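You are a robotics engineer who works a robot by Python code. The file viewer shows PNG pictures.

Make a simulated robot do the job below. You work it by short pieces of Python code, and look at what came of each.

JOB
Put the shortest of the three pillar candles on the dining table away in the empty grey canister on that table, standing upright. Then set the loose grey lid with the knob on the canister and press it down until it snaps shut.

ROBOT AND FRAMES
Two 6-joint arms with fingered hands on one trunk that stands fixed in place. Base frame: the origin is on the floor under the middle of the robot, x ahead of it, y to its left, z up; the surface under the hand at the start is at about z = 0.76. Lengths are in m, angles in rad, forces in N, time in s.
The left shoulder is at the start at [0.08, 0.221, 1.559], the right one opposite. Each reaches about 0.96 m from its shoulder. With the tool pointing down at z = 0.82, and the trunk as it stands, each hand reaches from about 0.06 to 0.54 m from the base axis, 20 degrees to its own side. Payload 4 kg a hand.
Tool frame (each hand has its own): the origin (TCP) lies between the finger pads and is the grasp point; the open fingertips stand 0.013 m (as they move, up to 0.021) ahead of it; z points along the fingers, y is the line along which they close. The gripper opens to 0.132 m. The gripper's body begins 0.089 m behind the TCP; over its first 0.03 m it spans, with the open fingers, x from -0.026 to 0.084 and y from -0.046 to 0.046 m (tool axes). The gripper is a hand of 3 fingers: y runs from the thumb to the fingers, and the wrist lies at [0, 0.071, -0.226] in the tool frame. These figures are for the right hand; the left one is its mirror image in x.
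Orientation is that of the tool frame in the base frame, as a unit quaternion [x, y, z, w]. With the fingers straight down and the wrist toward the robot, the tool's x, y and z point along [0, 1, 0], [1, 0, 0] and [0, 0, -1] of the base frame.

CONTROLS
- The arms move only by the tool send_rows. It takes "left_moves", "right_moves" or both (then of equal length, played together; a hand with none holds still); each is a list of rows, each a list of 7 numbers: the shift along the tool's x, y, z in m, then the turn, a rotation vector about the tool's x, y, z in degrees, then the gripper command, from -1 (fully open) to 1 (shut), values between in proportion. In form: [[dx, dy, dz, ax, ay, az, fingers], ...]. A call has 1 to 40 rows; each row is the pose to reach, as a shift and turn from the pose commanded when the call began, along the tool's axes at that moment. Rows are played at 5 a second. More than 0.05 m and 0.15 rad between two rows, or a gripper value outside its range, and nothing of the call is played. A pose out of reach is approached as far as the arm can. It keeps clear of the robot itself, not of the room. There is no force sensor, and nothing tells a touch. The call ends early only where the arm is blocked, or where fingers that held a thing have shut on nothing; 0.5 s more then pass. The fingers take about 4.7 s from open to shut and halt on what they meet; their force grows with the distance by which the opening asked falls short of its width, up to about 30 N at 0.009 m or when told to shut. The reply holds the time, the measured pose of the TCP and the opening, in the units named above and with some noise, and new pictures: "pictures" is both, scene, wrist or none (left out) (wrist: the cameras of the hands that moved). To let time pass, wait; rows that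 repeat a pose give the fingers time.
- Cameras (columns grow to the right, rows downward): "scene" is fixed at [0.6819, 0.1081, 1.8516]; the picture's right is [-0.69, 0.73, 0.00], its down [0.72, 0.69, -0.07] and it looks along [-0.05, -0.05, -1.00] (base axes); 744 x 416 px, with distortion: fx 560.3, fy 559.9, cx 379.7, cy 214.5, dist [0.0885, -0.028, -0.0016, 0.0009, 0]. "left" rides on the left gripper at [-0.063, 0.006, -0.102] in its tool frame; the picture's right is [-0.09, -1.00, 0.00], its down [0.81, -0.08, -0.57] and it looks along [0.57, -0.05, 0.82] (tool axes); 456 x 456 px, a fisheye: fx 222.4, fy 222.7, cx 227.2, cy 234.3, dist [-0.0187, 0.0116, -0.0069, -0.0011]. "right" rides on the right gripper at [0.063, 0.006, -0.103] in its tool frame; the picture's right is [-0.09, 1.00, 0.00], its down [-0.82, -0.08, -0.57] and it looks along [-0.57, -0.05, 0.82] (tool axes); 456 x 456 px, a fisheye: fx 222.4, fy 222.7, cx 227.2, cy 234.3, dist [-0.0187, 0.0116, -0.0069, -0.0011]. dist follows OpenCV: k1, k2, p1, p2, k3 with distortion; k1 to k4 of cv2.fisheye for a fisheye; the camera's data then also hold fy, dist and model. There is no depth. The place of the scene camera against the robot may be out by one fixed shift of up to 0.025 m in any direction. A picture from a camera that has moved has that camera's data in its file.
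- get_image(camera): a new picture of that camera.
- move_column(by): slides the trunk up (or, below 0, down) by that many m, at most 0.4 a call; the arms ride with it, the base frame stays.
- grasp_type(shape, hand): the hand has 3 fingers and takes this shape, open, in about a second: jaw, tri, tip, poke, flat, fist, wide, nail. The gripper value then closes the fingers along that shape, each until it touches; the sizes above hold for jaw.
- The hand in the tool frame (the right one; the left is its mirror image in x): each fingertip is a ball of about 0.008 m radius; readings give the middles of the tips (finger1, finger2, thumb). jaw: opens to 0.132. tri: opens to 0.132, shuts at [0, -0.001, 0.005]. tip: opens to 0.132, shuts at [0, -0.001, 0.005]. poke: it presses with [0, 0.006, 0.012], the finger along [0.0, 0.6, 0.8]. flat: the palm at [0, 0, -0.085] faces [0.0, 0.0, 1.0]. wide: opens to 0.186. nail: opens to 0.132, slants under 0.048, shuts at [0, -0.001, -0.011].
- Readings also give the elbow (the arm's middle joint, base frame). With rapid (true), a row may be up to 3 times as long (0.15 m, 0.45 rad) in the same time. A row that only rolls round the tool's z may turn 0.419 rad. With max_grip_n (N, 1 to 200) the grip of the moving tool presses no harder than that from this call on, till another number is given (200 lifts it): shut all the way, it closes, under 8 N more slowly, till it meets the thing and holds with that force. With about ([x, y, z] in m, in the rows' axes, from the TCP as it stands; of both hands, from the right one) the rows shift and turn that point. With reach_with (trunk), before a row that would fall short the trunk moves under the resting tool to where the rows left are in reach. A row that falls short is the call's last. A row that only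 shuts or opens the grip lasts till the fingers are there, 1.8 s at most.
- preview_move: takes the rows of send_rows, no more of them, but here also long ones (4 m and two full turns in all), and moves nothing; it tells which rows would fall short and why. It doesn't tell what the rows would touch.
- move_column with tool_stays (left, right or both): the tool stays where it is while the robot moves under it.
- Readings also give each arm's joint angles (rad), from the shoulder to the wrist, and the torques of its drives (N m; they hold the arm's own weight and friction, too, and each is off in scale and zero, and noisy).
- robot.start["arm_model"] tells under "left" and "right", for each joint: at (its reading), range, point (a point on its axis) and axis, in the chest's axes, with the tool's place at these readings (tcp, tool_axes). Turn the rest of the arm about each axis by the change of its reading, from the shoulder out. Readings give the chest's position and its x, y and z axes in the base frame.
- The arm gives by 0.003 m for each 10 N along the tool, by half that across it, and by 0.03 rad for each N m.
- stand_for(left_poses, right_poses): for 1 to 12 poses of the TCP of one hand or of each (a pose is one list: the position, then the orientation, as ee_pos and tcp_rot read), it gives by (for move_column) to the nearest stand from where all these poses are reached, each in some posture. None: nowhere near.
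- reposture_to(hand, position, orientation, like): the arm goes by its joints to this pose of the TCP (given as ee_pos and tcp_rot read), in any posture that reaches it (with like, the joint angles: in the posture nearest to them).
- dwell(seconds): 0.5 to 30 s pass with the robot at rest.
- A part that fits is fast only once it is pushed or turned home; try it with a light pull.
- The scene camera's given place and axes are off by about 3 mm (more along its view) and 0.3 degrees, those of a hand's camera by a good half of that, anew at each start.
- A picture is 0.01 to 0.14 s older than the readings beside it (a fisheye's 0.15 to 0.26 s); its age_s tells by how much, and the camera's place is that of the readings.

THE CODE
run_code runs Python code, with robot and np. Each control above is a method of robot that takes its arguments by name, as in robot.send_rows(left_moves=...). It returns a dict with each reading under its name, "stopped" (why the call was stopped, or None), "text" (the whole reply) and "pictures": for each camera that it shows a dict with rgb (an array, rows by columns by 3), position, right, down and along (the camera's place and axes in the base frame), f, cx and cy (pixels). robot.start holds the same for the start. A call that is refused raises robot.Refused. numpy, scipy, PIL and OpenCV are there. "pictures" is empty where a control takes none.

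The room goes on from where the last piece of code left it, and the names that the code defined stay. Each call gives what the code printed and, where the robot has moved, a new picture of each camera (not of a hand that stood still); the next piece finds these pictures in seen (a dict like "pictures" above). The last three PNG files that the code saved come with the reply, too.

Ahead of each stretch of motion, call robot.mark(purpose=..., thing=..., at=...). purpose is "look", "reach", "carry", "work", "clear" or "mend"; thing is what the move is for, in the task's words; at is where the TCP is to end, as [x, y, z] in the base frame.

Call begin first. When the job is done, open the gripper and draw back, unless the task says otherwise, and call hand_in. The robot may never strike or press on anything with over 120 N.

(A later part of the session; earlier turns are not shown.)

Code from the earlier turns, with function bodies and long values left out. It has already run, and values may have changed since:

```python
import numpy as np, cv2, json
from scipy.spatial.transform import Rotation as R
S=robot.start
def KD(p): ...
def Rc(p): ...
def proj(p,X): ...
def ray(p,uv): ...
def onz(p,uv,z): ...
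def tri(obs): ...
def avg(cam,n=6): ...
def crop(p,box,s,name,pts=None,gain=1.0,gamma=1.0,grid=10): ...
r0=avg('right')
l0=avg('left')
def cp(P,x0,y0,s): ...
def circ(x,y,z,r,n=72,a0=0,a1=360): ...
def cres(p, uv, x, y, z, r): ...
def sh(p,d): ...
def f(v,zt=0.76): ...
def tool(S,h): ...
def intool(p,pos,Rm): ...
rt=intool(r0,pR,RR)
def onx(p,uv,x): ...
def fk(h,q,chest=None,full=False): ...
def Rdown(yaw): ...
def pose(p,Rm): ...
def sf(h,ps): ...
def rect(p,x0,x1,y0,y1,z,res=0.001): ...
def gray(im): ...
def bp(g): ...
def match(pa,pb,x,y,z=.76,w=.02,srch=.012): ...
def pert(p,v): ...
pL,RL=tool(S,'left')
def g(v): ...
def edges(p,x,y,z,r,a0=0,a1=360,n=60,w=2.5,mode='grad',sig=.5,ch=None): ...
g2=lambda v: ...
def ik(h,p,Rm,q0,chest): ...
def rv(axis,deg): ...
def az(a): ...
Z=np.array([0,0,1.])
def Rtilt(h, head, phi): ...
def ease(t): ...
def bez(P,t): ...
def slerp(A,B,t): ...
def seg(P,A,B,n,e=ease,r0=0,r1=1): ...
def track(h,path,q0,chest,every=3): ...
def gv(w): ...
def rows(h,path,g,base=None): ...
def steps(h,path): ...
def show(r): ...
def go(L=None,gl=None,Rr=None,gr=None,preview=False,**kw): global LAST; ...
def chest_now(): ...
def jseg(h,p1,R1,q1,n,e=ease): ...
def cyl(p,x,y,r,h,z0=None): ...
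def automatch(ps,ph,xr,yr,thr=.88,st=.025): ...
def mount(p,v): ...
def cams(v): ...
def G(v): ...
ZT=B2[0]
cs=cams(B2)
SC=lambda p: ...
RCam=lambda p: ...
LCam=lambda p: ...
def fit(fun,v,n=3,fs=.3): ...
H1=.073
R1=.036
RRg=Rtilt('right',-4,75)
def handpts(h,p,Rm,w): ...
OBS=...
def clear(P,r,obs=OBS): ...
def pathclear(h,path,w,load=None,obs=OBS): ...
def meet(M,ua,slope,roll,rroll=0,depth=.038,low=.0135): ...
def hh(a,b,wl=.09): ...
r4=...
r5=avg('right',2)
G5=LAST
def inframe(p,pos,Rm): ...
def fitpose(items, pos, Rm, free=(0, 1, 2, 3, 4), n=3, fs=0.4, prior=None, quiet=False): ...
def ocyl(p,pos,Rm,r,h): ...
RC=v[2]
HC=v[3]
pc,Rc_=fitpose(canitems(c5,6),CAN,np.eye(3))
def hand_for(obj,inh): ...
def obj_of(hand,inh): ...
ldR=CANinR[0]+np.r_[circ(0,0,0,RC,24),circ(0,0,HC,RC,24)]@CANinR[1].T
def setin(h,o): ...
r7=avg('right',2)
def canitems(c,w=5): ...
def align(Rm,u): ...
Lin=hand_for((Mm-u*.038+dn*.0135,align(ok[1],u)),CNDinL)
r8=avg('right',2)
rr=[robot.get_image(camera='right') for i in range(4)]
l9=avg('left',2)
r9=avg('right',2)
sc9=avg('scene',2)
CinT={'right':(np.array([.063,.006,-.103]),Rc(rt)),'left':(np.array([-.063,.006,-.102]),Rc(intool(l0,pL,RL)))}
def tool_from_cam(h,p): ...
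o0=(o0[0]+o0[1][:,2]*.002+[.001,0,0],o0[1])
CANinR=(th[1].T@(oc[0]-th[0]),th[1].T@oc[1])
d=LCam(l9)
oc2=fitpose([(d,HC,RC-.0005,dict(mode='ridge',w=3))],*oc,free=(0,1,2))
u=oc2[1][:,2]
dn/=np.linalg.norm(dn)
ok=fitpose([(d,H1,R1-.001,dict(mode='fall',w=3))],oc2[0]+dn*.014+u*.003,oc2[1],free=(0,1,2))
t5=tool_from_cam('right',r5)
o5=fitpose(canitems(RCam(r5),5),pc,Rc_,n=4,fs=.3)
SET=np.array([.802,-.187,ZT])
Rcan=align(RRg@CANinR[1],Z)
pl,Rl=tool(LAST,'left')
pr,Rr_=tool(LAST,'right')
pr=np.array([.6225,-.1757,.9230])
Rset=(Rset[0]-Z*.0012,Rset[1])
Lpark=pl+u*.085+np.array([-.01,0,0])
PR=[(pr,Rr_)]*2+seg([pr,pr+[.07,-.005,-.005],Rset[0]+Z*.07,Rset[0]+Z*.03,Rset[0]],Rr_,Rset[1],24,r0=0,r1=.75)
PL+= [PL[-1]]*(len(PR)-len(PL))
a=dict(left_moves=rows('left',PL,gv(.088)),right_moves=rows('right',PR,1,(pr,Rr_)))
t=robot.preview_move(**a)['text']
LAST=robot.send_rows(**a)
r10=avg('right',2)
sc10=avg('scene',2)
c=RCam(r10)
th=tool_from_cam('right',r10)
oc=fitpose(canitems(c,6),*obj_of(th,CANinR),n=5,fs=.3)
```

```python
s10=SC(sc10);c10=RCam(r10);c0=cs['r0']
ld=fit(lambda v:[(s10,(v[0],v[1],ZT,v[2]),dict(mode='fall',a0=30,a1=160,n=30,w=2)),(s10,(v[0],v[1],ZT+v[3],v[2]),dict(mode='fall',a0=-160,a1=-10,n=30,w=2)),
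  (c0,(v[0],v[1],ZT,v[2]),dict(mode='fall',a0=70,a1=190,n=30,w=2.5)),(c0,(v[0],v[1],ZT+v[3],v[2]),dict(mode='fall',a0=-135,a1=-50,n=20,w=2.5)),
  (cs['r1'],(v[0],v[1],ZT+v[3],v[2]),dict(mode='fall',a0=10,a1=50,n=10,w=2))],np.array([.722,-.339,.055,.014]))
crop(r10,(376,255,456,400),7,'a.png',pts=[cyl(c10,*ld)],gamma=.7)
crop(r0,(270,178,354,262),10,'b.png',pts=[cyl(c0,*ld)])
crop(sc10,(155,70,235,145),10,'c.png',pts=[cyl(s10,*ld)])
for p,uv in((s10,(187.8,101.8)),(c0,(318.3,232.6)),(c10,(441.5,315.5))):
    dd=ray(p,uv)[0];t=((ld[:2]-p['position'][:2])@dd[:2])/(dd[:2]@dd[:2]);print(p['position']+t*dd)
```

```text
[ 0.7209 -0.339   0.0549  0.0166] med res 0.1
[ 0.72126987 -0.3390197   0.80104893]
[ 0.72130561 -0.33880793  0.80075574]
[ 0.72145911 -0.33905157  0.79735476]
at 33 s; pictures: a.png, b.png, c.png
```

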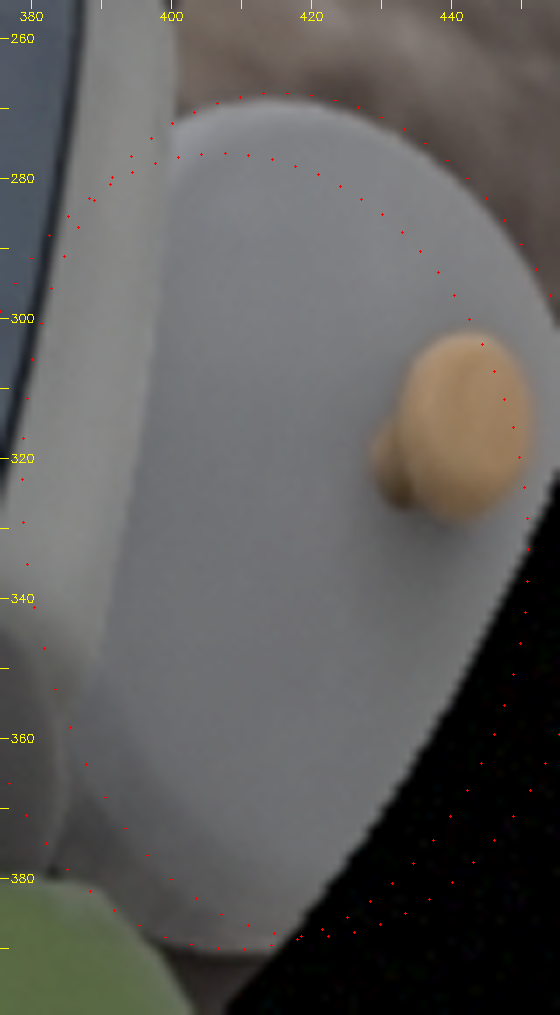

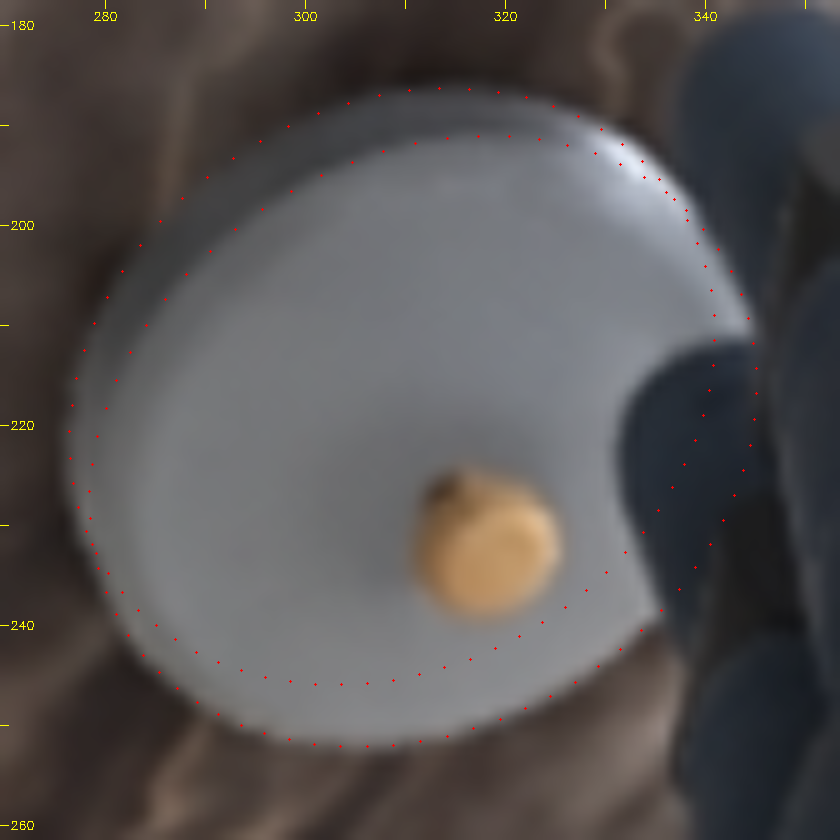

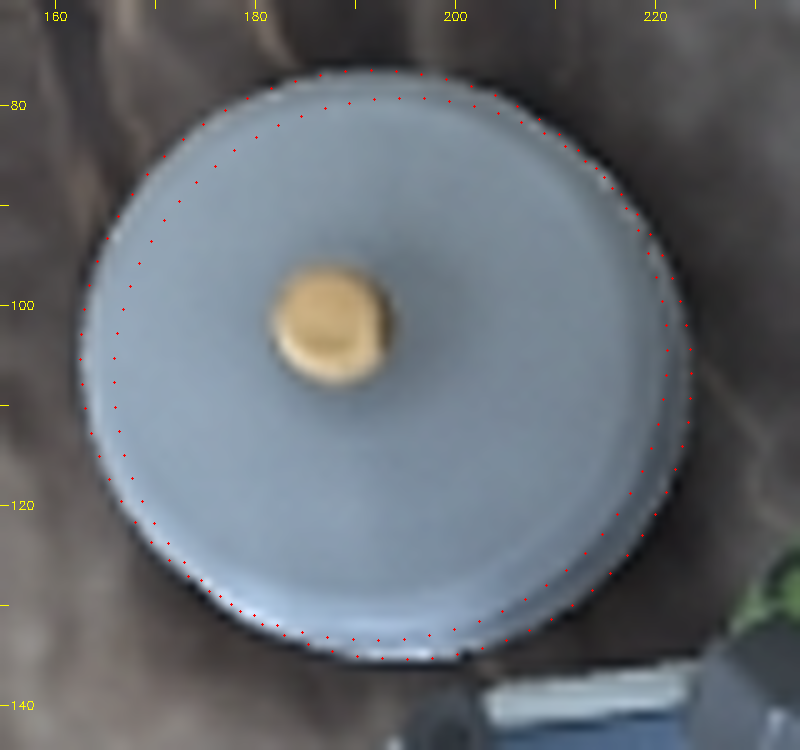

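```python
dd=ray(c10,(433,321))[0];t=((ld[:2]-c10['position'][:2])@dd[:2])/(dd[:2]@dd[:2]);print('stem foot',c10['position']+t*dd)
CANp=np.r_[oc[0][:2],ZT];LID=np.array([.7211,-.339,ZT]);RLID=ld[2];HSK=ld[3]
Rk=Rdown(-150);pk=LID+Z*(.0355+.005)+Rk[:,1]*.003;pkp=pk+Z*.05
pr,Rr_=np.array([.804,-.1843,.8375]),tool(LAST,'right')[1]
N=22
PR=seg([pr,pr-az(-4)*.15+Z*.02,[.66,-.27,.89],pkp],Rr_,Rk,N,r0=.15,r1=1)
w=np.interp(np.arange(N),[0,8,N-1],[.132,.132,.056])
ob=dict(OBS,can=(CANp[0],CANp[1],RC+.001,HC))
print([round(clear(*handpts('right',*P,ww),ob)['can'],3) for P,ww in zip(PR,w)]);pathclear('right',PR,.132,obs=ob)
track('right',PR,LAST['right_joint angles'],chest_now(),4)
rws=rows('right',[(pr,Rr_)]+PR,[-1]+[gv(x) for x in w],(pr,Rr_));print(steps('right',PR))
extra=rows('right',[(pk,Rk),(pk+Z*.15,Rk),(pk-LID+CANp+Z*.15,Rk),(pk-LID+CANp+Z*.10,Rk)],0,(pr,Rr_))
t=robot.preview_move(right_moves=rws+extra)['text'];print(t)
```

```text
stem foot [ 0.72110543 -0.33904755  0.78577715]
[np.float64(0.01), np.float64(0.011), np.float64(0.012), np.float64(0.016), np.float64(0.019), np.float64(0.024), np.float64(0.027), np.float64(0.03), np.float64(0.03), np.float64(0.028), np.float64(0.025), np.float64(0.024), np.float64(0.024), np.float64(0.028), np.float64(0.034), np.float64(0.042), np.float64(0.05), np.float64(0.059), np.float64(0.067), np.float64(0.074), np.float64(0.08), np.float64(0.082)]
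right {'c2': 0.413, 'c3': 0.365, 'flute': 0.146, 'plA': 0.042, 'plB': 0.386, 'plC': 0.082, 'lid': 0.027, 'can': 0.01, 'table': 0.055}
right 0 [ 0.04  0.4   0.91  1.52 -0.67  0.06] err 0.0000 reach 0.677 tcp [ 0.801 -0.184  0.838] wr [ 0.581 -0.24   0.904] el [ 0.26 -0.23  1.03]
right 4 [ 0.04  0.22  1.21  1.36 -0.67  0.3 ] err 0.0000 reach 0.633 tcp [ 0.753 -0.185  0.846] wr [ 0.533 -0.238  0.917] el [ 0.2  -0.23  1.  ]
right 8 [ 0.04  0.08  1.56  0.92 -0.71  1.03] err 0.0000 reach 0.564 tcp [ 0.697 -0.209  0.86 ] wr [ 0.492 -0.238  0.973] el [ 0.15 -0.22  0.99]
right 12 [ 0.12  0.17  1.65  0.59 -0.96  1.74] err 0.0000 reach 0.544 tcp [ 0.681 -0.259  0.869] wr [ 0.519 -0.272  1.042] el [ 0.18 -0.23  1.  ]
right 16 [ 0.21  0.42  1.39  0.51 -1.17  2.13] err 0.0000 reach 0.600 tcp [ 0.698 -0.312  0.864] wr [ 0.598 -0.332  1.077] el [ 0.26 -0.26  1.03]
right 20 [ 0.26  0.62  1.06  0.51 -1.19  2.28] err 0.0000 reach 0.657 tcp [ 0.717 -0.339  0.853] wr [ 0.654 -0.374  1.078] el [ 0.32 -0.29  1.08]
right 21 [ 0.26  0.64  1.04  0.51 -1.19  2.28] err 0.0000 reach 0.661 tcp [ 0.719 -0.34   0.852] wr [ 0.657 -0.376  1.078] el [ 0.32 -0.29  1.08]
(np.float64(0.0165), 0.126)
every row is in reach
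right fingertips at the last pose, as now bent (base frame): [[0.754, -0.227, 0.896], [0.742, -0.206, 0.896], [0.846, -0.159, 0.897]]
at 33 s; pictures: scene
```

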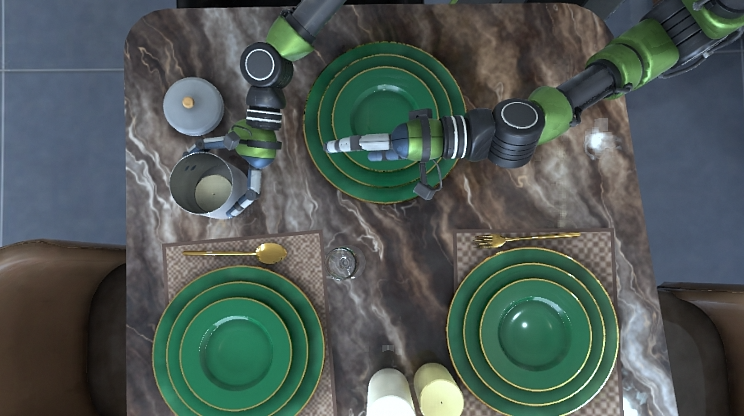

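```python
robot.mark(purpose='clear',thing='grey canister',at=pr.round(3).tolist())
LAST=robot.send_rows(right_moves=rws[:1]);print(LAST['right_grip_width'],LAST['stopped'])
assert LAST['right_grip_width']>.125
robot.mark(purpose='reach',thing='knob of the grey lid',at=pk.round(3).tolist())
LAST=robot.send_rows(right_moves=rws[1:]);show(LAST);print(pkp)
l11=avg('left',2);r11=avg('right',3);sc11=avg('scene',2)
c11=RCam(r11);print(tool_from_cam('right',r11)[0])
crop(r11,(140,130,330,300),6,'a.png',pts=[cyl(c11,*ld),proj(c11,circ(*LID[:2],ZT+.0375,.0105,36)),proj(c11,circ(*LID[:2],ZT+.023,.006,24))])
```

```text
0.1314 None
t 39.1 stopped None chest [0.0028, 0.0003, 1.3589]
left [0.5905, -0.0237, 0.9869] [-0.377, 0.804, -0.44, 0.133] w 0.0897 q [-0.237, -0.037, 0.0, 1.944, 1.155, -0.559, 2.21] tq [0.99, 7.76, -0.79, 7.45, 0.65, 0.8, 0.21] tips [[-0.0122, 0.0514, 0.0055], [0.0129, 0.0522, 0.005], [-0.0001, -0.054, 0.0042]]
right [0.7181, -0.3404, 0.8489] [0.866, -0.5, -0.002, -0.001] w 0.0521 q [0.265, 0.628, 0.0, 1.051, 0.517, -1.192, 2.281] tq [2.05, 20.65, 1.61, 8.82, 0.27, 0.33, 0.11] tips [[0.0119, 0.034, 0.0051], [-0.0114, 0.0345, 0.0047], [-0.0003, -0.0344, 0.0042]]
[ 0.71850192 -0.3405      0.85211252]
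[ 0.71868248 -0.34110953  0.85033811]
at 39 s; pictures: scene, right, a.png
```

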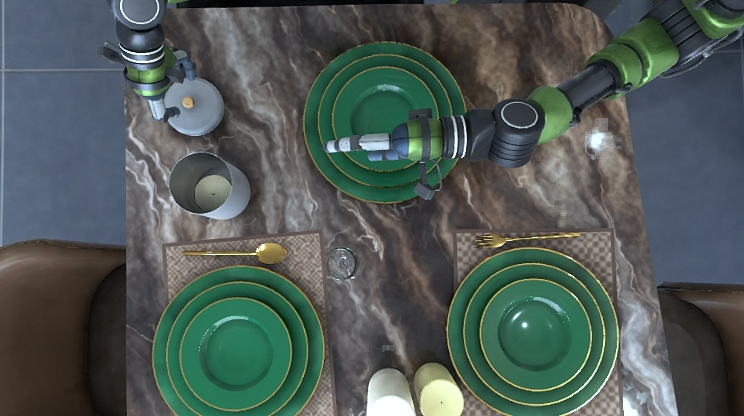

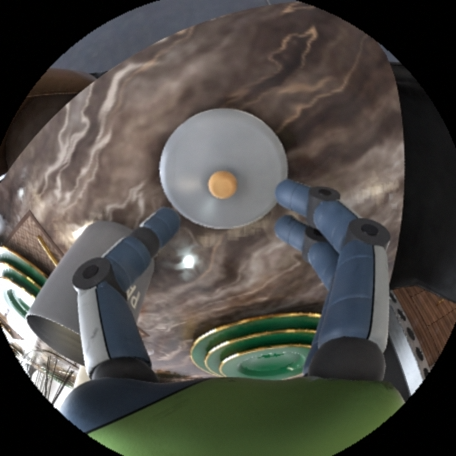

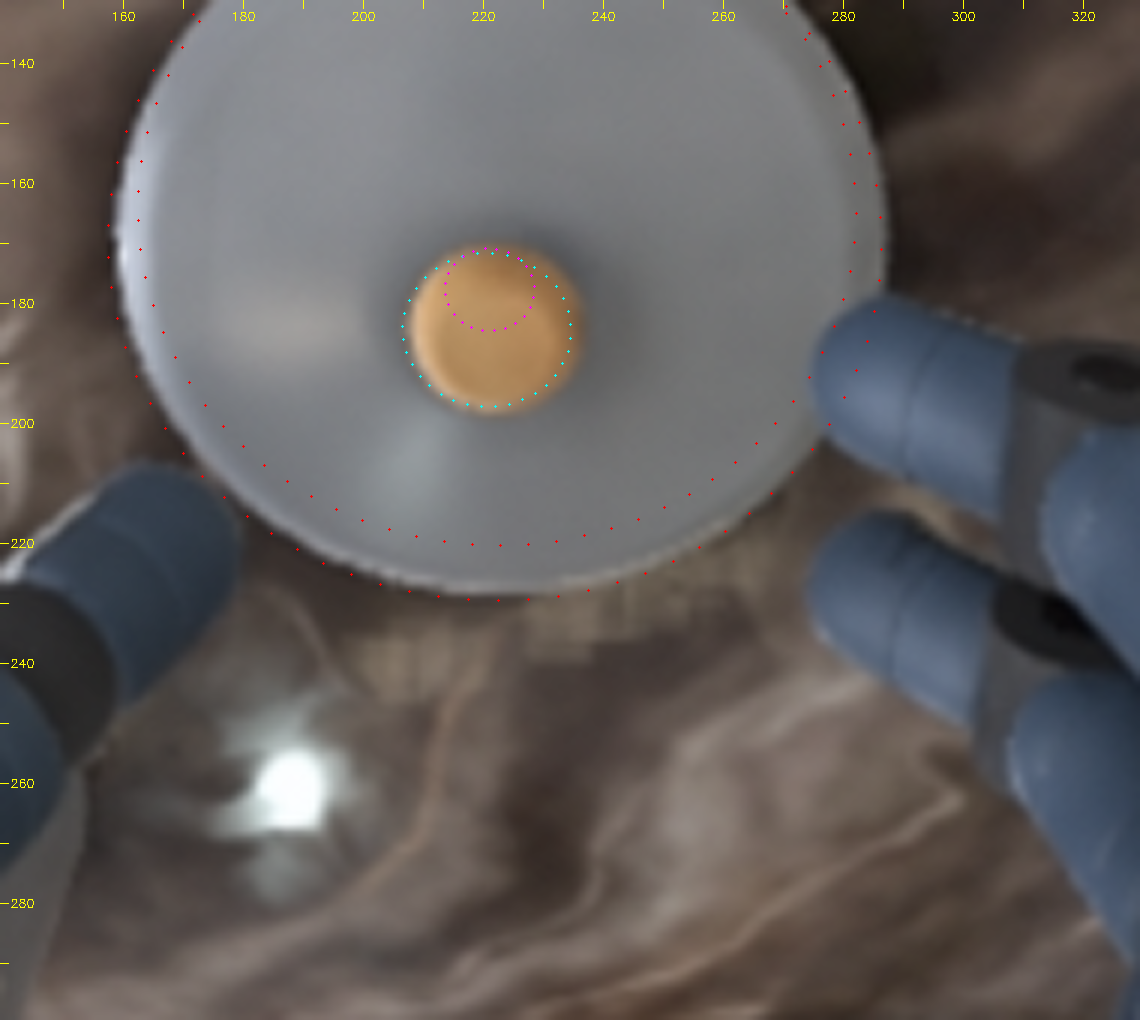

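```python
th=tool_from_cam('right',r11)
v=fit(lambda v:[(c11,(v[0],v[1],v[2]+HSK,RLID),dict(mode='fall',w=2.5,a0=-130,a1=190,n=70))],np.array([LID[0],LID[1],ZT]))
kn=onz(c11,(222.2,184.5),ZT+.0375)[0];print(kn, th[1].T@(kn-th[0]))
print(proj(intool(c11,*th),LAST['right_fingertips']))
tgt=np.r_[(v[:2]+kn[:2])/2,pk[2]]+Rk[:,1]*.003
base=(np.r_[th[0][:2],.8500],th[1])
PR=seg([base[0],tgt],base[1],Rk,7)
LAST=robot.send_rows(right_moves=rows('right',PR,np.linspace(gv(.054),gv(.04),7),base));show(LAST);print(tgt)
r12=avg('right',3);l12=avg('left',2);c12=RCam(r12);th=tool_from_cam('right',r12);print(th[0])
crop(r12,(130,100,330,300),5,'a.png',pts=[cyl(c12,*ld),proj(c12,circ(*LID[:2],ZT+.0375,.0105,36)),proj(intool(c12,*th),LAST['right_fingertips'])])
crop(l12,(160,100,260,200),8,'b.png',gamma=.7)
```

```text
[ 0.7202 -0.3403  0.761 ] med res 0.3
[ 0.72013485 -0.33971116  0.79911252] [-0.00038561 -0.00187464  0.05122951]
[[283.94369833 191.89634961]
 [283.28254154 227.70473663]
 [165.48351869 221.36481523]]
t 40.9 stopped None chest [0.0029, 0.0003, 1.3589]
left [0.5906, -0.0237, 0.9869] [-0.377, 0.804, -0.44, 0.133] w 0.0897 q [-0.237, -0.037, 0.0, 1.944, 1.155, -0.559, 2.21] tq [0.95, 7.6, -1.04, 7.48, 0.62, 0.79, 0.21] tips [[-0.0122, 0.0514, 0.0055], [0.0129, 0.0522, 0.005], [-0.0001, -0.054, 0.0042]]
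right [0.7177, -0.3416, 0.8017] [0.866, -0.5, -0.002, -0.001] w 0.0409 q [0.267, 0.637, 0.0, 0.899, 0.552, -1.07, 2.197] tq [2.81, 21.35, 1.33, 8.21, 0.46, 0.4, 0.19] tips [[0.0122, 0.0274, 0.0051], [-0.0116, 0.0279, 0.0046], [-0.0006, -0.0282, 0.0039]]
[ 0.71755098 -0.34151243  0.80211252]
[ 0.71755701 -0.34138913  0.80285606]
at 41 s; pictures: scene, right, a.png, b.png
```

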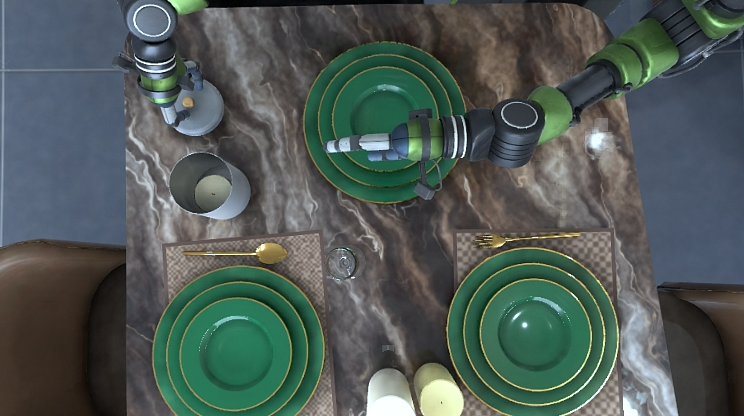

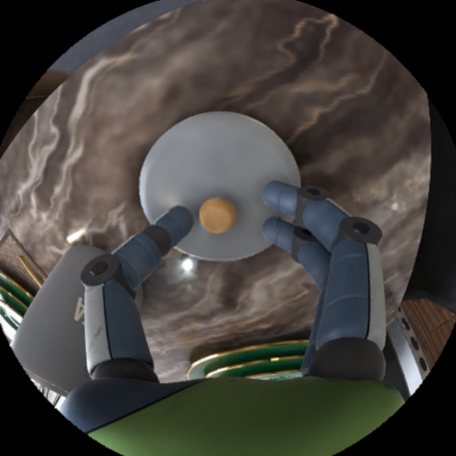

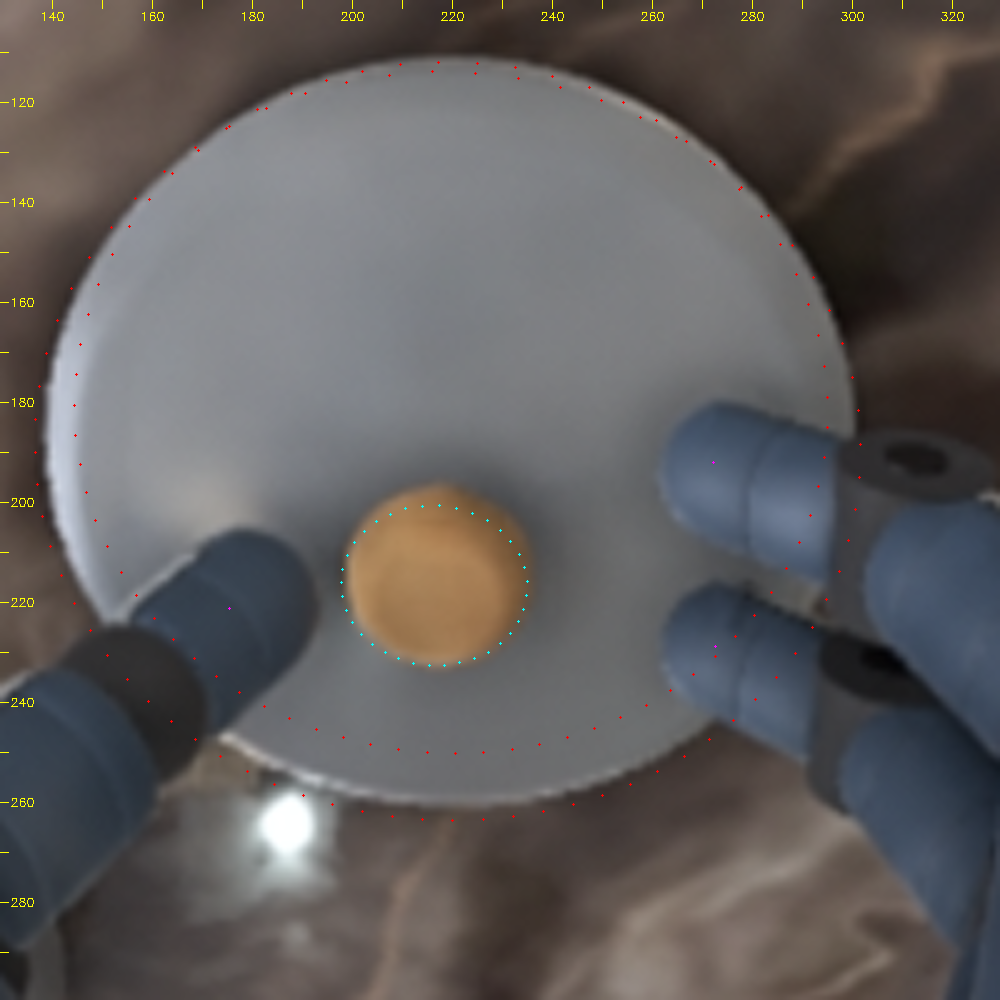

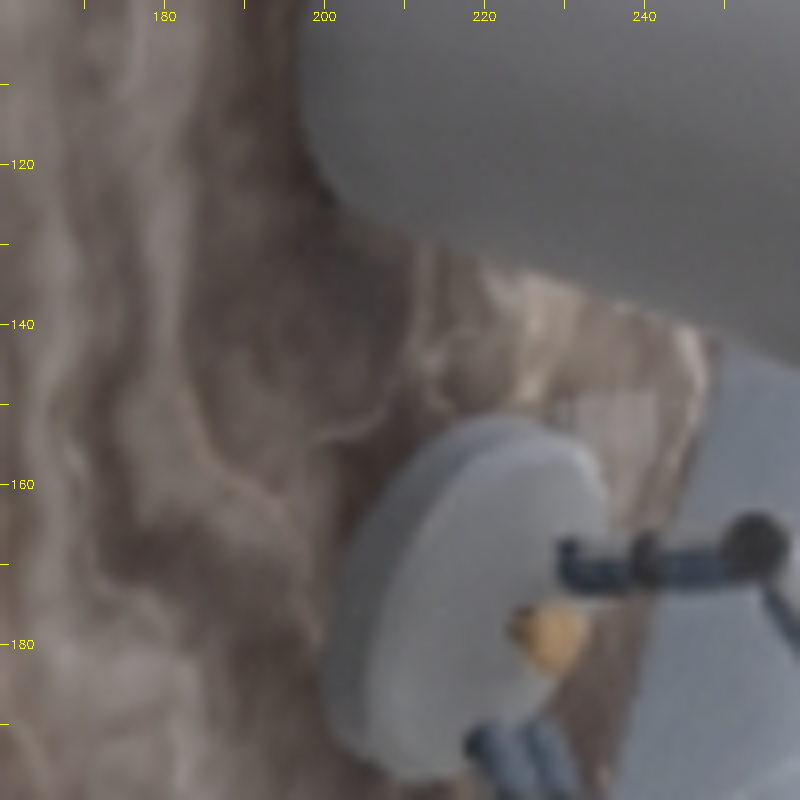

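```python
LAST=robot.send_rows(right_moves=[[0,0,0,0,0,0,1]],max_grip_n=15);show(LAST)
r13=avg('right',3);l13=avg('left',2);c13=RCam(r13);th=tool_from_cam('right',r13);print(th[0])
crop(r13,(130,100,330,300),5,'a.png',pts=[cyl(c12,*ld),proj(c12,circ(*LID[:2],ZT+.0375,.0105,36))])
crop(l13,(160,100,260,200),8,'b.png',gamma=.7)
```

```text
t 43.2 stopped None chest [0.0029, 0.0002, 1.3589]
left [0.5906, -0.0237, 0.9869] [-0.377, 0.804, -0.44, 0.133] w 0.0897 q [-0.237, -0.037, 0.0, 1.944, 1.155, -0.559, 2.21] tq [0.86, 7.53, -1.04, 7.5, 0.66, 0.84, 0.25] tips [[-0.0122, 0.0514, 0.0055], [0.0129, 0.0522, 0.005], [-0.0001, -0.054, 0.0042]]
right [0.7177, -0.3417, 0.8014] [0.866, -0.5, -0.002, -0.001] w 0.0146 q [0.267, 0.637, 0.0, 0.899, 0.553, -1.07, 2.197] tq [1.96, 20.82, 0.93, 9.74, 0.38, 0.4, 0.15] tips [[0.0115, 0.015, 0.0053], [-0.0113, 0.0147, 0.0048], [-0.0003, -0.0137, 0.0031]]
[ 0.71760553 -0.34150654  0.80253394]
at 43 s; pictures: scene, right, a.png, b.png
```

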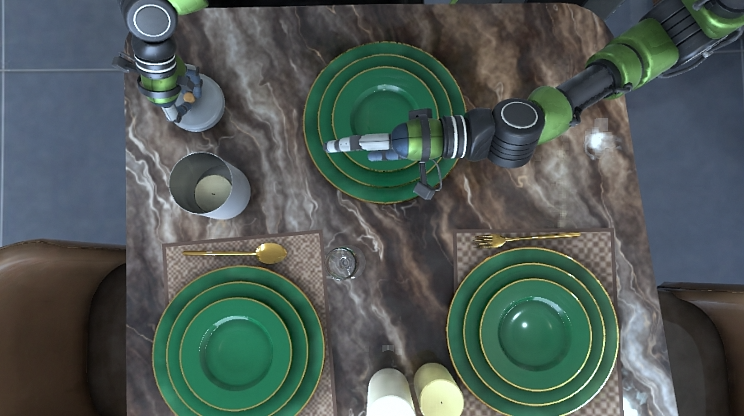

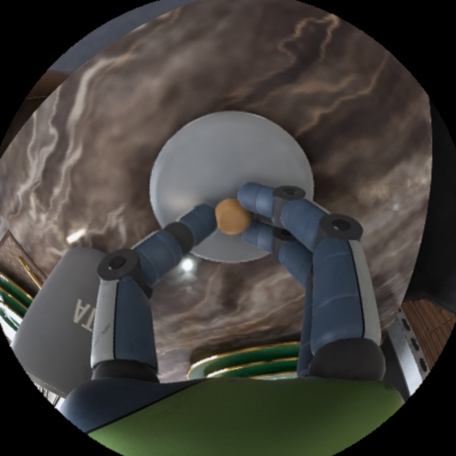

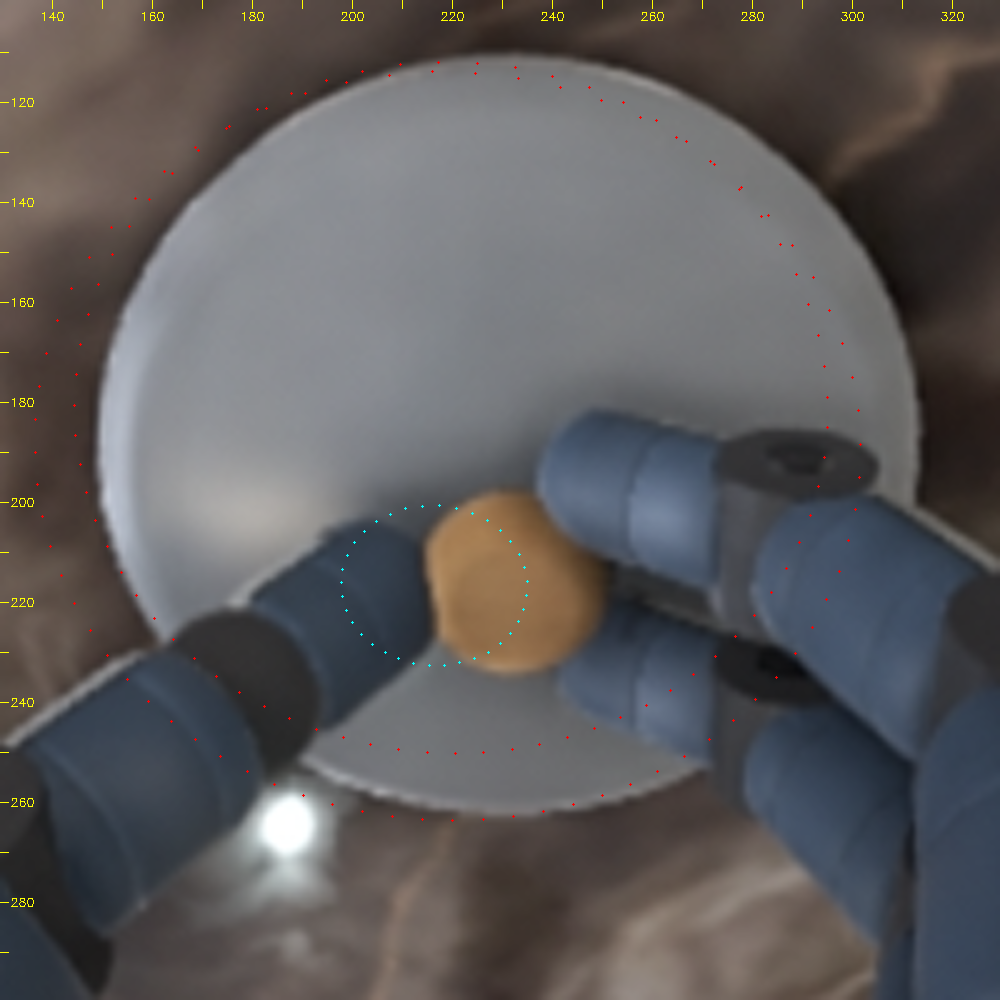

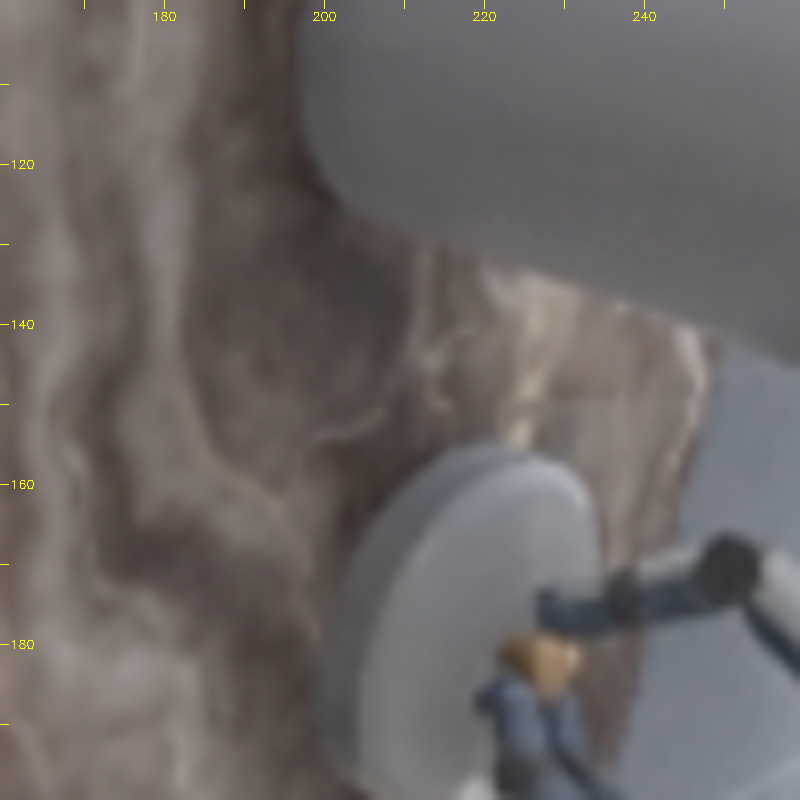

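```python
sc13=avg('scene',4);s13=SC(sc13);l13=avg('left',4);d13=LCam(l13)
def liditems(c,w=3): return [(c,HSK,RLID,dict(mode='fall',w=w,a0=-140,a1=45,n=60)),(c,HSK,RLID,dict(mode='fall',w=w,a0=88,a1=145,n=25))]
ol=fitpose(liditems(c13,4),np.array([.7202,-.340,ZT])+Rk[:,1]*.008,np.eye(3),free=(0,1,2));print('lid right cam',ol[0])
LIDinR=(th[1].T@(ol[0]-th[0]),th[1].T@ol[1]);TH13=th;OL13=ol
ol5=fitpose(liditems(c13,2),*ol);print('free tilt',ol5[1][:,2])
print('knob',onz(c13,(232.3,215.8),ZT+.0365))
a=fitpose([(s13,HC,RC-.0005,dict(mode='ridge',w=1.5))],CANp,np.eye(3),free=(0,1));print('can scene',a[0])
b=fitpose([(d13,HC,RC-.0005,dict(mode='ridge',w=2))],CANp,np.eye(3),free=(0,1,2));print('can left',b[0])
crop(l13,(180,60,310,170),8,'a.png',pts=[ocyl(d13,*b,RC,HC)],gamma=.7)
print('can right, earlier',CANp)
CANf=np.r_[(a[0][:2]+CANp[:2])/2,ZT]
Hov=hand_for((CANf+Z*(HC+.014),np.eye(3)),LIDinR)
base=(np.array([.7177,-.3416,.802]),th[1])
PR=seg([base[0],base[0]+Z*.12,base[0]+[0,0,.19],Hov[0]+Z*.03,Hov[0]],base[1],Hov[1],20)
ldK=LIDinR[0]+circ(0,0,0,RLID,36)@LIDinR[1].T
ob={k:v for k,v in OBS.items() if k!='lid'};ob['can']=(CANf[0],CANf[1],RC+.001,HC)
print([round(float(clear(p+ldK@Rm.T,0,ob)['can']),3) for p,Rm in PR])
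rws=rows('right',PR,1,base);t=robot.preview_move(right_moves=rws)['text'];print(t)
```

```text
delta [ 0.      0.0002 -0.0009] med res 0.4
lid right cam [ 0.71327776 -0.34381014  0.76072073]
delta [ 0.0001  0.0004 -0.0016  0.0472  0.0101] med res 0.29
free tilt [ 0.01005973 -0.04721958  0.99883388]
knob [[ 0.71322301 -0.34340718  0.79811252]]
delta [ 0.0009 -0.0011] med res 0.58
can scene [ 0.80126183 -0.18607013  0.76161252]
delta [-0.0156  0.0169  0.013 ] med res 0.41
can left [ 0.784684   -0.16799716  0.77462915]
can right, earlier [ 0.80032239 -0.18493709  0.76161252]
[0.073, 0.073, 0.073, 0.072, 0.071, 0.067, 0.06, 0.05, 0.036, 0.026, 0.028, 0.033, 0.034, 0.032, 0.029, 0.025, 0.021, 0.017, 0.015, 0.014]
every row is in reach
right fingertips at the last pose, as now bent (base frame): [[0.797, -0.201, 0.947], [0.785, -0.18, 0.947], [0.815, -0.176, 0.949]]
at 43 s; pictures: scene, a.png
```

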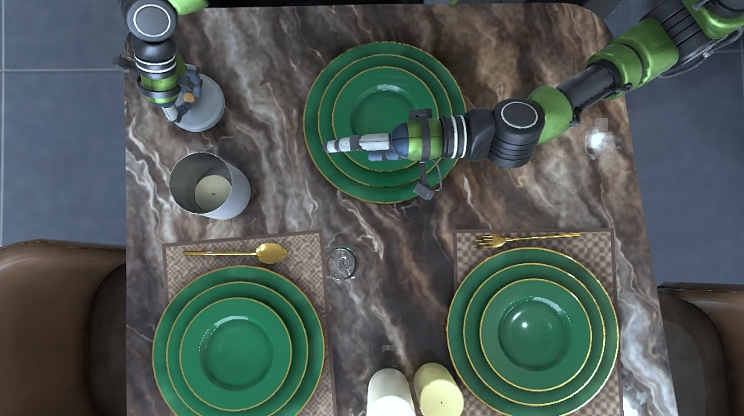

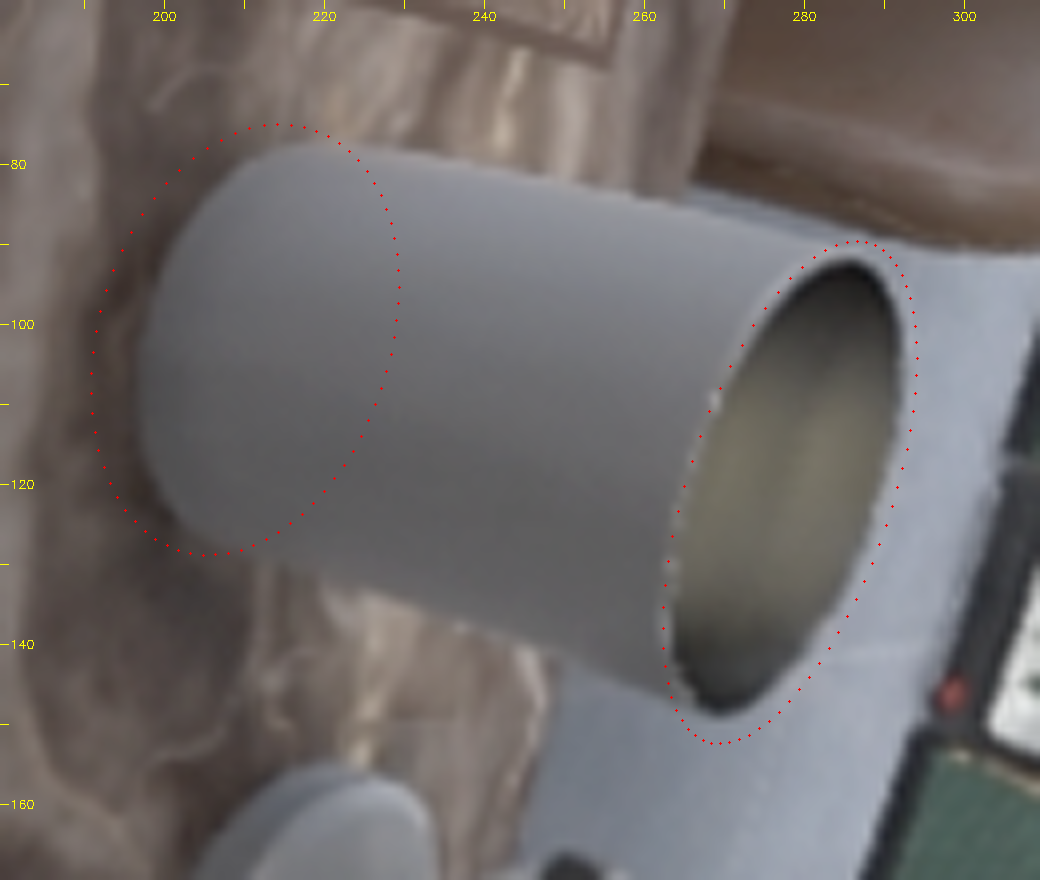

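```python
robot.mark(purpose='carry',thing='grey lid with the knob onto the canister',at=(Hov[0]-Z*.028).round(3).tolist())
LAST=robot.send_rows(right_moves=rws);show(LAST);print(Hov[0])
r14=avg('right',4);l14=avg('left',4);sc14=avg('scene',4);c14=RCam(r14);d14=LCam(l14);s14=SC(sc14);th=tool_from_cam('right',r14);print(th[0],tool_from_cam('left',l14)[0],tool_from_cam('left',l13)[0])
ol=obj_of(th,LIDinR)
crop(r14,(130,90,330,290),5,'a.png',pts=[ocyl(c14,*ol,RLID,HSK),ocyl(c14,CANf,np.eye(3),RC,HC)])
crop(l14,(220,60,340,180),8,'b.png',pts=[ocyl(d14,*ol,RLID,HSK),ocyl(d14,CANf,np.eye(3),RC,HC)],gamma=.7)
crop(sc14,(140,120,270,240),8,'c.png',pts=[ocyl(s14,*ol,RLID,HSK),ocyl(s14,CANf,np.eye(3),RC,HC)])
```

```text
t 47.6 stopped None chest [0.0049, -0.0015, 1.3595]
left [0.5906, -0.0233, 0.9868] [-0.377, 0.804, -0.44, 0.133] w 0.0897 q [-0.237, -0.037, 0.0, 1.946, 1.155, -0.557, 2.21] tq [0.87, 7.85, -0.97, 7.53, 0.65, 0.81, 0.24] tips [[-0.0122, 0.0514, 0.0055], [0.0129, 0.0522, 0.005], [-0.0001, -0.054, 0.0042]]
right [0.8049, -0.183, 0.9524] [0.866, -0.5, -0.002, -0.001] w 0.0134 q [-0.003, 0.897, 0.0, 0.857, 0.361, -1.147, 2.576] tq [2.61, 23.79, 1.55, 9.09, 0.34, 0.35, 0.13] tips [[0.0115, 0.015, 0.0053], [-0.0116, 0.0137, 0.0044], [0.0004, -0.0146, 0.0048]]
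[ 0.80511988 -0.18320001  0.95149399]
[ 0.80465144 -0.18108507  0.95187284] [ 0.59094787 -0.02572432  0.98767041] [ 0.59094856 -0.02620483  0.98772446]
at 48 s; pictures: scene, right, a.png, b.png, c.png
```

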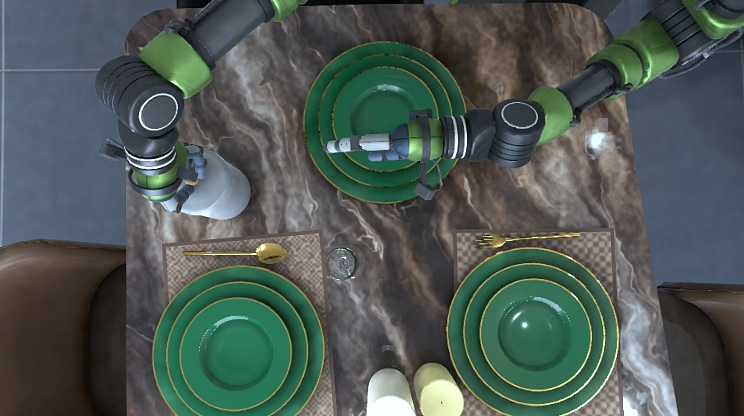

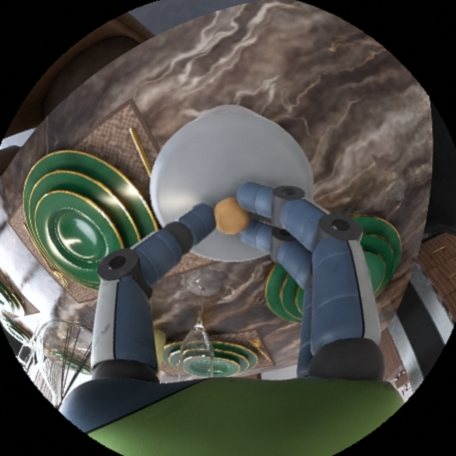

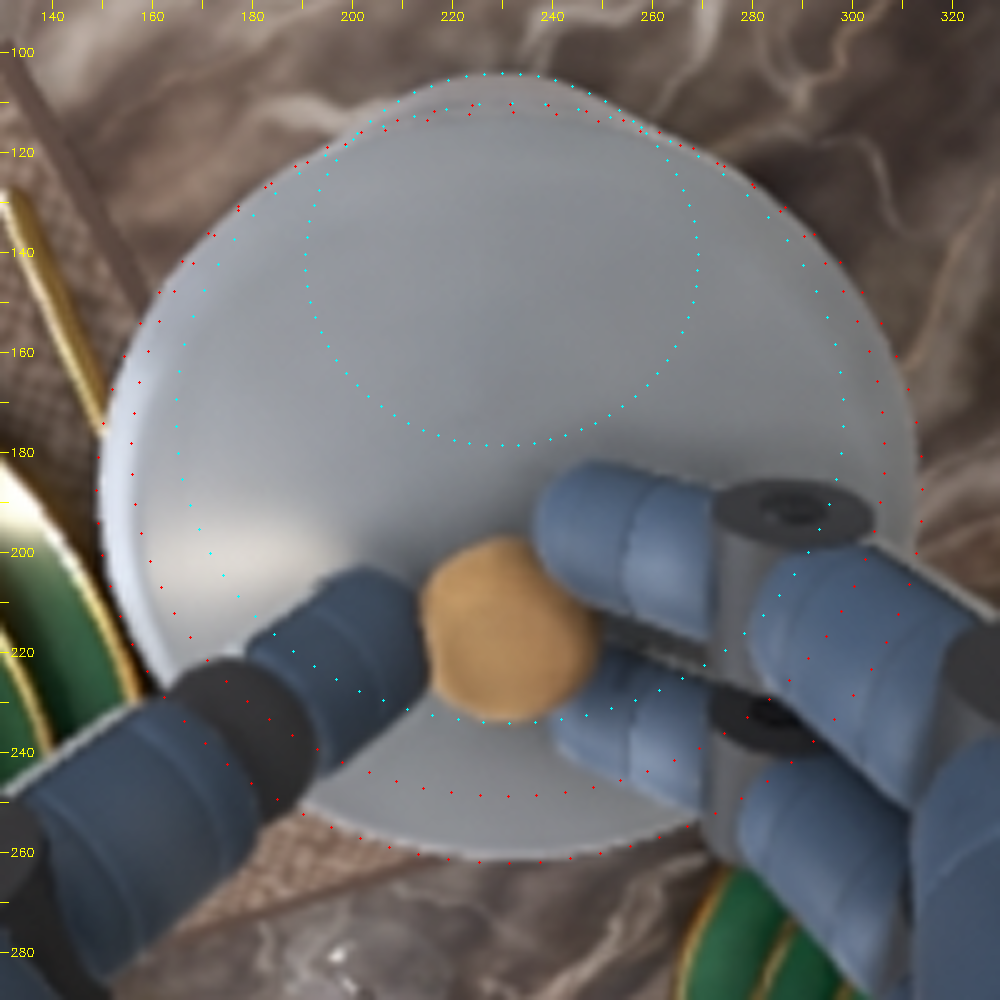

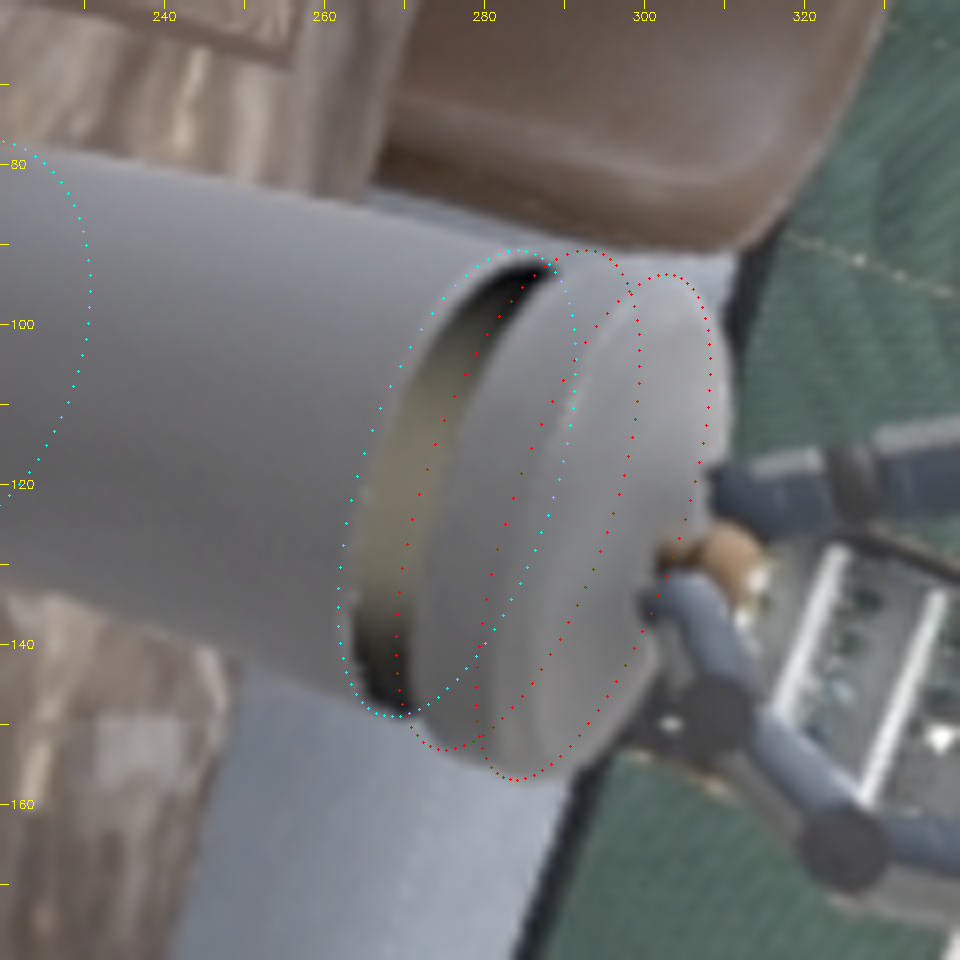

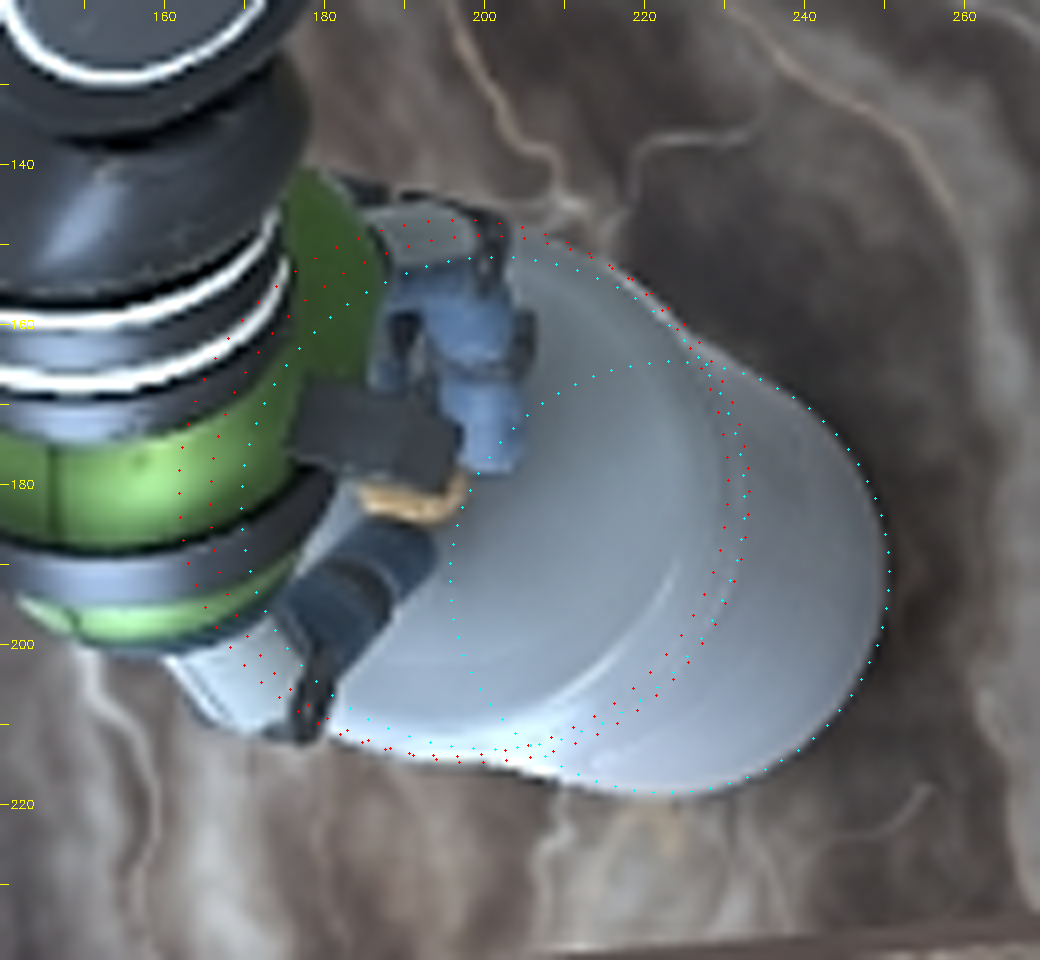

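```python
I3=np.eye(3)
olr=fitpose(liditems(c14,3),*ol,free=(0,1,2));ol5=fitpose(liditems(c14,2),*olr);print('free tilt',ol5[1][:,2],'axis by hand',ol[1][:,2])
sat=lambda p:(p['rgb'][...,2].astype(np.float32))
ocr=fitpose([(c14,0,RC,dict(mode='fall',w=2,a0=-100,a1=-20,n=30,ch=sat(c14)))],CANf,I3,free=(0,1))
print('right: lid',olr[0],'can',ocr[0],'rel',(olr[0]-ocr[0]-Z*HC).round(4),'knob',onz(c14,(231.2,215.3),olr[0][2]+.0374))
# scene: silhouettes on both flanks
ocs=fitpose([(s13,HC,RC-.0012,dict(mode='rise',w=1.5,n=90))],CANf,I3,free=(0,1))
ocs2=fitpose([(s13,0,RC,dict(mode='fall',w=1.5,a0=30,a1=190,n=50))],CANf,I3,free=(0,1))
it=[(s14,0.004,RLID,dict(mode='fall',w=1.5,a0=15,a1=45,n=15)),(s14,0.004,RLID,dict(mode='fall',w=1.5,a0=165,a1=205,n=15))]
ols=fitpose(it,olr[0],rv(Z,15),free=(0,));print('scene lid',ols[0],'can',ocs[0],ocs2[0],'rel along 15deg',(ols[0]-ocs[0])@az(15),(ols[0]-ocs2[0])@az(15))
# left: frame x = sideways, z = up
F=rv(Z,40)
ocl=fitpose([(d13,HC,RC-.0012,dict(mode='rise',w=2.5,n=90))],CANf,F,free=(0,2))
dl=dict(d13);dl['rgb']=l14['rgb']
bl=l14['rgb'][...,2].astype(np.float32)
it=[(dl,0,RLID,dict(mode='fall',w=3,a0=72,a1=195,n=50,ch=bl)),(dl,.003,RLID,dict(mode='rise',w=2,a0=205,a1=218,n=6,ch=bl)),(dl,HSK,RLID,dict(mode='rise',w=2,a0=210,a1=225,n=6,ch=bl))]
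oll=fitpose(it,olr[0]+Z*.003,F,free=(0,2,4))
print('left: can',ocl[0],'lid',oll[0],'rel sideways, up',(oll[0]-ocl[0])@az(40),oll[0][2]-ocl[0][2]-HC,'axis',oll[1][:,2])
print('right rel along 40, 15, 120',[(olr[0]-ocr[0])@az(a) for a in(40,15,120)])
crop(l14,(245,80,325,165),11,'b.png',pts=[ocyl(dl,*oll,RLID,HSK),ocyl(dl,*ocl,RC,HC)],gamma=.7)
crop(r14,(180,95,280,135),11,'a.png',pts=[proj(c14,olr[0]+circ(0,0,HSK,RLID,200)),ocyl(c14,*ocr,RC,HC)])
```

```text
delta [ 0.0001 -0.     -0.0007] med res 0.3
delta [ 0.      0.0001 -0.0009  0.0257  0.013 ] med res 0.21
free tilt [ 0.01365543 -0.02431027  0.99961119] axis by hand [0.00062972 0.00134304 0.9999989 ]
delta [0.0006 0.0001] med res 0.1
right: lid [ 0.80039536 -0.1834825   0.90937262] can [ 0.80139742 -0.1854208   0.76161252] rel [-0.001   0.0019  0.0137] knob [[ 0.80078851 -0.1826717   0.94677262]]
delta [ 0.0014 -0.0008] med res 0.31
delta [ 0.0009 -0.0004] med res 0.1
delta [0.0001] med res 0.21
scene lid [ 0.80046672 -0.18346338  0.90937262] can [ 0.80222161 -0.18629753  0.76161252] [ 0.8017138  -0.18585733  0.76161252] rel along 15deg -0.0009615564164869374 -0.0005849849279381733
delta [-0.0002  0.0025] med res 0.1
delta [-0.0083  0.0015  0.0555] med res 0.23
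left: can [ 0.80060839 -0.18565777  0.76407145] lid [ 0.79402013 -0.18883196  0.91388279] rel sideways, up -0.0070872272393679575 0.015743063502998006 axis [0.04252157 0.03567984 0.99845824]
right rel along 40, 15, 120 [np.float64(0.00047828542493089815), np.float64(-0.000466254294138661), np.float64(0.00217964809241151)]
at 48 s; pictures: b.png, a.png
```

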